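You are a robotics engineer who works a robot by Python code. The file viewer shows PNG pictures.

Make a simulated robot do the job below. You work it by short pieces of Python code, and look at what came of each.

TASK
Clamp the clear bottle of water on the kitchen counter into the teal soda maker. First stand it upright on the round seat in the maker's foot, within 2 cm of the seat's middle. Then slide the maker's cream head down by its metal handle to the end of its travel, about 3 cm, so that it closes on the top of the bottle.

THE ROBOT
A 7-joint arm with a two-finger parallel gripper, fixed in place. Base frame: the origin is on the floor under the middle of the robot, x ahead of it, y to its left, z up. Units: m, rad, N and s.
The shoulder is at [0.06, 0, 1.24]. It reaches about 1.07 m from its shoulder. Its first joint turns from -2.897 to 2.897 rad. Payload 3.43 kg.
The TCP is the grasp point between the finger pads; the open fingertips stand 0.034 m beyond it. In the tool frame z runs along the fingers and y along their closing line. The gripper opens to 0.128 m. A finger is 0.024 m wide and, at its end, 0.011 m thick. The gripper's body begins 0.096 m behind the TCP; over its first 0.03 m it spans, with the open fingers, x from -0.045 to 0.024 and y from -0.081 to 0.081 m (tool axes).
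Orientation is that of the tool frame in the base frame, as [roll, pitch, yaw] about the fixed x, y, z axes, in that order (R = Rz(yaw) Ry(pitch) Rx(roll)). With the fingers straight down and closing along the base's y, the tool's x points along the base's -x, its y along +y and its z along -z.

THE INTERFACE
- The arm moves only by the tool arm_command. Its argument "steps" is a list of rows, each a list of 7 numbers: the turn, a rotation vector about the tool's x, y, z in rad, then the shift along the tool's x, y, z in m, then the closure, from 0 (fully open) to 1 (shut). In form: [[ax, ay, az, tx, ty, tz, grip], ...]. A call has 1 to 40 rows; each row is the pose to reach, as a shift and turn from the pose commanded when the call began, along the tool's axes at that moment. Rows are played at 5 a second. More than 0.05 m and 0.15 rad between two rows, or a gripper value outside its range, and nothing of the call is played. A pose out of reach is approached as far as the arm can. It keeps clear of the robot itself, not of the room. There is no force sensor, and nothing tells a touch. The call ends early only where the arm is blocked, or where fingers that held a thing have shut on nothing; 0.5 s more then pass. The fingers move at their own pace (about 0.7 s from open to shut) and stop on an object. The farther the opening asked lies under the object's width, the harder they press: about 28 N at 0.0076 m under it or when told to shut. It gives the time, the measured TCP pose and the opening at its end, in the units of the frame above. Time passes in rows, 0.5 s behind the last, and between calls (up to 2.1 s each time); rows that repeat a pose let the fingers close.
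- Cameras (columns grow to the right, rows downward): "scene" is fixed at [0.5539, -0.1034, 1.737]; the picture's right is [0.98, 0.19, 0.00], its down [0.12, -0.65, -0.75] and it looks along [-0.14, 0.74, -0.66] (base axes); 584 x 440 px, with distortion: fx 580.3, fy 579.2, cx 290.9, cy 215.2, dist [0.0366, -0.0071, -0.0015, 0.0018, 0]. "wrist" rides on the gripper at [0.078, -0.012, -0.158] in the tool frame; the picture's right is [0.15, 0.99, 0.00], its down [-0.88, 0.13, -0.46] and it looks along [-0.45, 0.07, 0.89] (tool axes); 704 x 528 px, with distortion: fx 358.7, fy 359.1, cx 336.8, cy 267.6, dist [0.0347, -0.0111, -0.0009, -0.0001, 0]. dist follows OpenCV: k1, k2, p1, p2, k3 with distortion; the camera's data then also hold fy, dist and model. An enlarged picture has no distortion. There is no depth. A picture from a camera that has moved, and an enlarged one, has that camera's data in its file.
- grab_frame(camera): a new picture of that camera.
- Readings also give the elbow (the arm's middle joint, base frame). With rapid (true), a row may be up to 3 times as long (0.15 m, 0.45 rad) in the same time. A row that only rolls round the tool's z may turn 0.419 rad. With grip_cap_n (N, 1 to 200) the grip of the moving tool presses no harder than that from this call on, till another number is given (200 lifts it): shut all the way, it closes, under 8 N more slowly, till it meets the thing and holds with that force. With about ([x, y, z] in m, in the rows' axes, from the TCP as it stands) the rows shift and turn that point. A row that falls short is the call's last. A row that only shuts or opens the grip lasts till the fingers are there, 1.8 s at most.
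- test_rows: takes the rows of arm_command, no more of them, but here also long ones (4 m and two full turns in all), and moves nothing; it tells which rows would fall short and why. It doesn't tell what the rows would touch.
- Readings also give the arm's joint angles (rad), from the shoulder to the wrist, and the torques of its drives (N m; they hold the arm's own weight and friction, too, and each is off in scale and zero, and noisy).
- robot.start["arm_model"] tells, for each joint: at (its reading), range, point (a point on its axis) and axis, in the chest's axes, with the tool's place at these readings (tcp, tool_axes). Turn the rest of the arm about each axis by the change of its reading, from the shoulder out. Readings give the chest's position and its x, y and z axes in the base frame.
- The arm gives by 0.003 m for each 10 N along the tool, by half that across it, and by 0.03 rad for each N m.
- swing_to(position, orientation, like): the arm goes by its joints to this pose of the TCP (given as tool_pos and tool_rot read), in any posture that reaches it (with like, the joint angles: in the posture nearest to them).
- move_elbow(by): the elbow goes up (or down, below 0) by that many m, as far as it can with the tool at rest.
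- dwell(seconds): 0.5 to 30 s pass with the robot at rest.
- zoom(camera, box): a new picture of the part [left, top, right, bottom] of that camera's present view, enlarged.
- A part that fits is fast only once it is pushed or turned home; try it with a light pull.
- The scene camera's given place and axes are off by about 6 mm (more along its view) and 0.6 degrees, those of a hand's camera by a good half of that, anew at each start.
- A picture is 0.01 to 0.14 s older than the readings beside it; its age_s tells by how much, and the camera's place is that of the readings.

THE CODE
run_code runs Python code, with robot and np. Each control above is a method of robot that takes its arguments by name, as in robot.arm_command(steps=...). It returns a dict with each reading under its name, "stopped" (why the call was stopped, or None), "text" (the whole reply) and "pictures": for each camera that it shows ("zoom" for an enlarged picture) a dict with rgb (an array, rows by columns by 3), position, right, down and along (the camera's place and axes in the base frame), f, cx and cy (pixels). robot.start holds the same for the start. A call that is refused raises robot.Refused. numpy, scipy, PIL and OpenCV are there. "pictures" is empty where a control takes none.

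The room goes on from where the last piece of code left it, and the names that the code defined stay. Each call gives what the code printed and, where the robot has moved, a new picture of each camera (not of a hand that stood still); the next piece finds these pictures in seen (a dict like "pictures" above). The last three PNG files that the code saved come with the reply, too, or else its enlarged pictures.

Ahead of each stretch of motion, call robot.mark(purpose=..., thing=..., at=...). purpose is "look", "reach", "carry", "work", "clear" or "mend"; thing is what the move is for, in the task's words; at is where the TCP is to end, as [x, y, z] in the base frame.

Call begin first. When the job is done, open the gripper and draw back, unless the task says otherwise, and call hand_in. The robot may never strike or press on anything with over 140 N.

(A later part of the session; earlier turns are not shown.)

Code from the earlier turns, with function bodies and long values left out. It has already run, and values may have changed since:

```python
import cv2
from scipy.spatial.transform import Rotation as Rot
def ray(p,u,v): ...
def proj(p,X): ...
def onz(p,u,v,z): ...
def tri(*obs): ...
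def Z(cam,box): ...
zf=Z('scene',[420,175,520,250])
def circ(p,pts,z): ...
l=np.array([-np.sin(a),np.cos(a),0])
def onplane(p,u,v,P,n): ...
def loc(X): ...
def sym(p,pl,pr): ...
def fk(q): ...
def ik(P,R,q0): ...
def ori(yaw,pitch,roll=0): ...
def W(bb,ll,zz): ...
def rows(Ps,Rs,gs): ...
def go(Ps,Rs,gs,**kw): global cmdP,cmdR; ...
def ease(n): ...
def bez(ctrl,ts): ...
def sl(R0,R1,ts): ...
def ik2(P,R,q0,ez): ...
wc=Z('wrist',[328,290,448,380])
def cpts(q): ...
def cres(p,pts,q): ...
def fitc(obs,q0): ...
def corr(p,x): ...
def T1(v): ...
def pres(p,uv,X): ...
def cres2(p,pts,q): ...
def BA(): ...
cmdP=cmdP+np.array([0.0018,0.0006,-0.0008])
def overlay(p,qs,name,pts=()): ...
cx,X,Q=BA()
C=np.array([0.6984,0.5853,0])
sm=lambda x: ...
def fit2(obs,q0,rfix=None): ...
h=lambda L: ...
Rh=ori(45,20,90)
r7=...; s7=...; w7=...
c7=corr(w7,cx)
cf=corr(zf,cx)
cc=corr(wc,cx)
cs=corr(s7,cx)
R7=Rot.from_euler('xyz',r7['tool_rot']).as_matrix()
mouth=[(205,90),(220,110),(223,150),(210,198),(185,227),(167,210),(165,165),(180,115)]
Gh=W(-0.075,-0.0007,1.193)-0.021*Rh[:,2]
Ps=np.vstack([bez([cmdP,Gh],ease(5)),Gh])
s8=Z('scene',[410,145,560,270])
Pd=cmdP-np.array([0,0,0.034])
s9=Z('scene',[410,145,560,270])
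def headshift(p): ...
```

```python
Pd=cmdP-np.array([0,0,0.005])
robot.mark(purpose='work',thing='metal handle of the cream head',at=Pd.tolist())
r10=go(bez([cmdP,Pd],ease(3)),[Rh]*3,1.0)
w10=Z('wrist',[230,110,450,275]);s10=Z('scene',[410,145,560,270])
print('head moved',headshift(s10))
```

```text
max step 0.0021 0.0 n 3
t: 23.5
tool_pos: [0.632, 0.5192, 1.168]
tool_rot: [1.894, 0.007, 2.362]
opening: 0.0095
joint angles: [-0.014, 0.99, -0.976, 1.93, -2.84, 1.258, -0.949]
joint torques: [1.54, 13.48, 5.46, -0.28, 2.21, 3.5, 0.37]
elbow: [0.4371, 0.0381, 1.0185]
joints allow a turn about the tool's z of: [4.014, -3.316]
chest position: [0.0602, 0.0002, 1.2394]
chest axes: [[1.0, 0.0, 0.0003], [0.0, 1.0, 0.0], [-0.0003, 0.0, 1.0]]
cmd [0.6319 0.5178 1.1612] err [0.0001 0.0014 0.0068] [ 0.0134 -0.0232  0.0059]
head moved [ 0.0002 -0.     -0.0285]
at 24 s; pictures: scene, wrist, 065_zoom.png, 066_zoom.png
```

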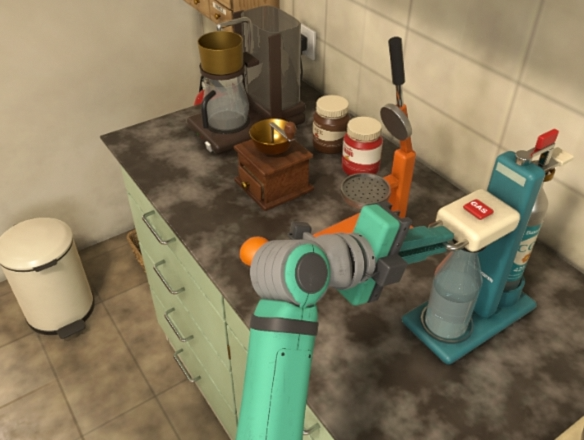

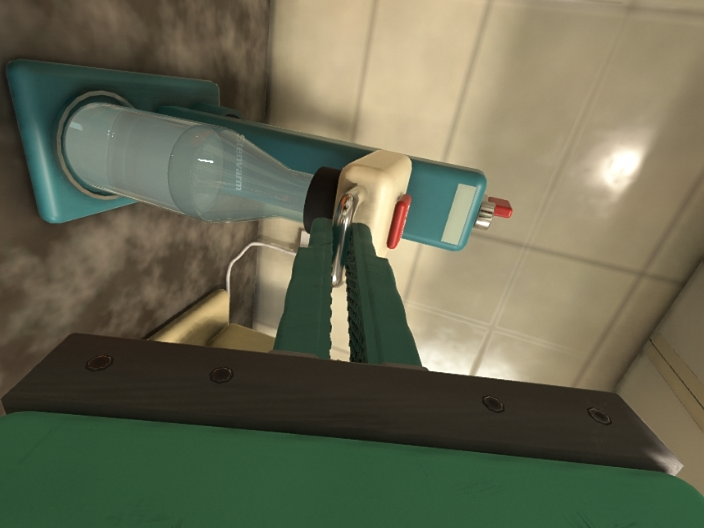

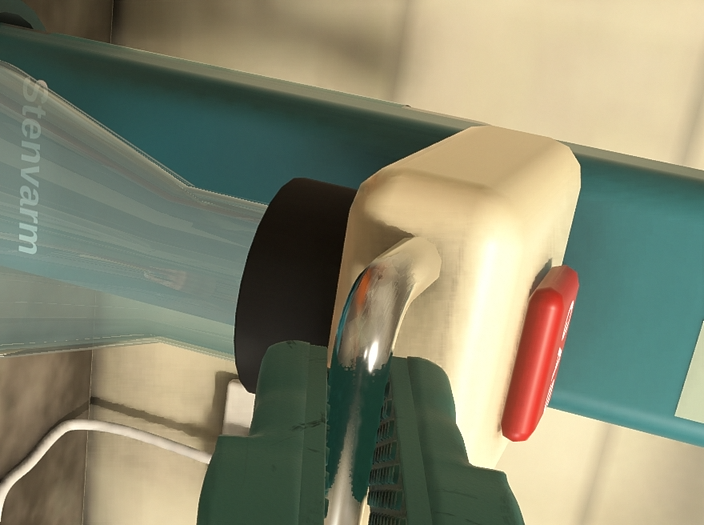

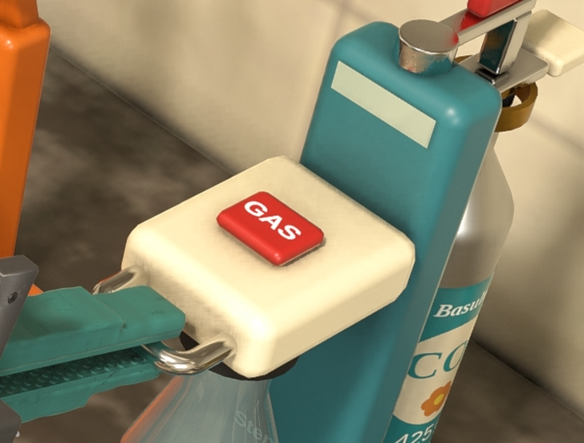

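```python
Pa=cmdP+np.array([0,0,0.004]);Pb=cmdP+np.array([0,0,0.008])
Pe=Pb-0.10*Rh[:,2]
Ps=np.vstack([Pa,Pa,Pb,bez([Pb,Pe],ease(7))]);gs=[0.72,0.70,0.70]+[0.7,0.7,0.7,0.6,0.3,0,0]
t=robot.test_rows(steps=rows(Ps,[Rh]*10,gs))['text'];print(t)
if 'every row' in t:
    robot.mark(purpose='clear',thing='metal handle of the cream head',at=Pe.tolist())
    r11=go(Ps,[Rh]*10,gs)
    s11=Z('scene',[410,145,560,270]);print('head moved',headshift(s11))
    w11=Z('wrist',[50,50,490,290]);s12=Z('scene',[390,140,570,370])
```

```text
max step 0.0188 0.0 n 10
every row is in reach
max step 0.0188 0.0 n 10
t: 26.0
tool_pos: [0.5657, 0.4493, 1.2032]
tool_rot: [1.916, -0.001, 2.359]
opening: 0.1282
joint angles: [0.07, 0.983, -0.953, 2.208, -2.766, 1.494, -0.916]
joint torques: [0.02, 21.95, 13.99, 2.12, -0.97, -0.66, 0.18]
elbow: [0.4353, 0.0053, 1.0184]
joints allow a turn about the tool's z of: [4.189, -3.142]
chest position: [0.0603, 0.0004, 1.2393]
chest axes: [[1.0, 0.0, 0.0001], [0.0, 1.0, -0.0001], [-0.0001, 0.0001, 1.0]]
cmd [0.5655 0.4514 1.2034] err [ 0.0002 -0.0021 -0.0002] [ 0.0034 -0.002   0.0028]
head moved [ 0.0002 -0.     -0.0285]
at 26 s; pictures: scene, wrist, 070_zoom.png, 071_zoom.png, 072_zoom.png
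```

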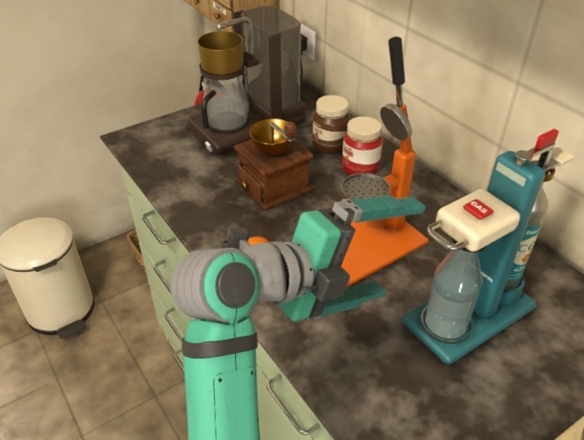

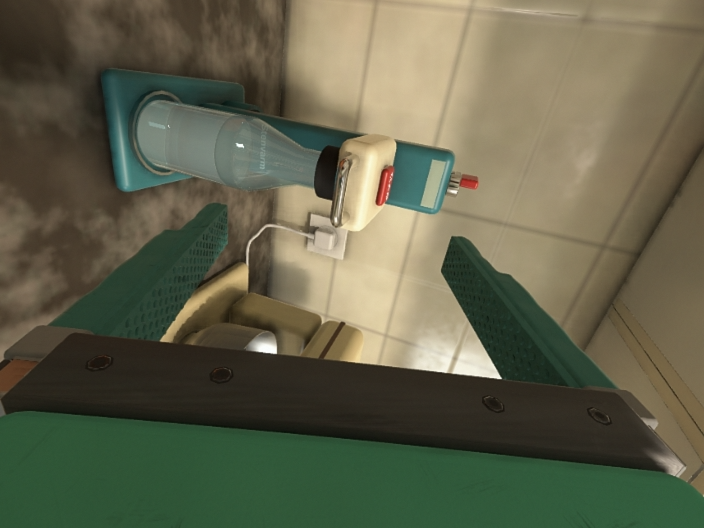

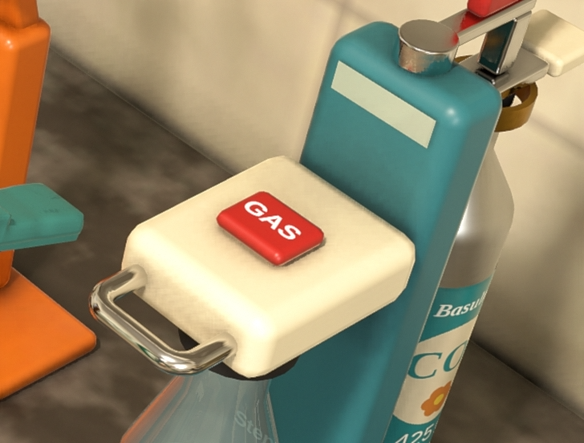

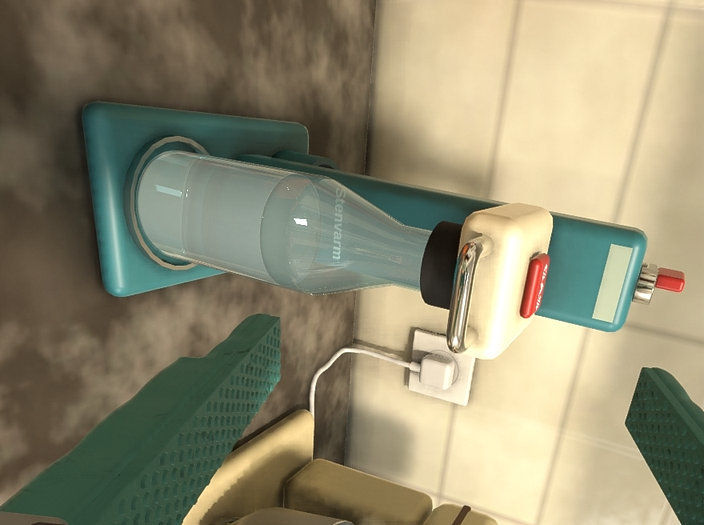

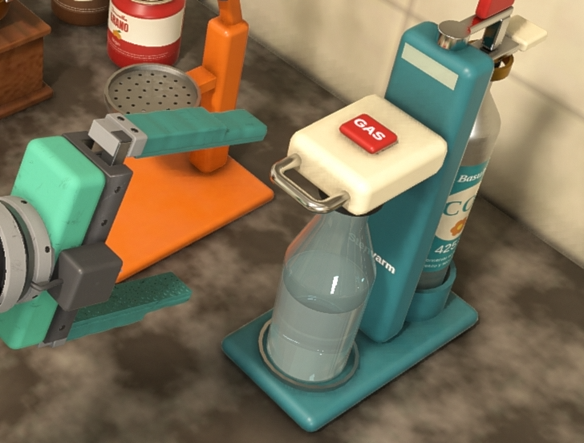

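Request:
hand_in()

```text
Handed in.
```

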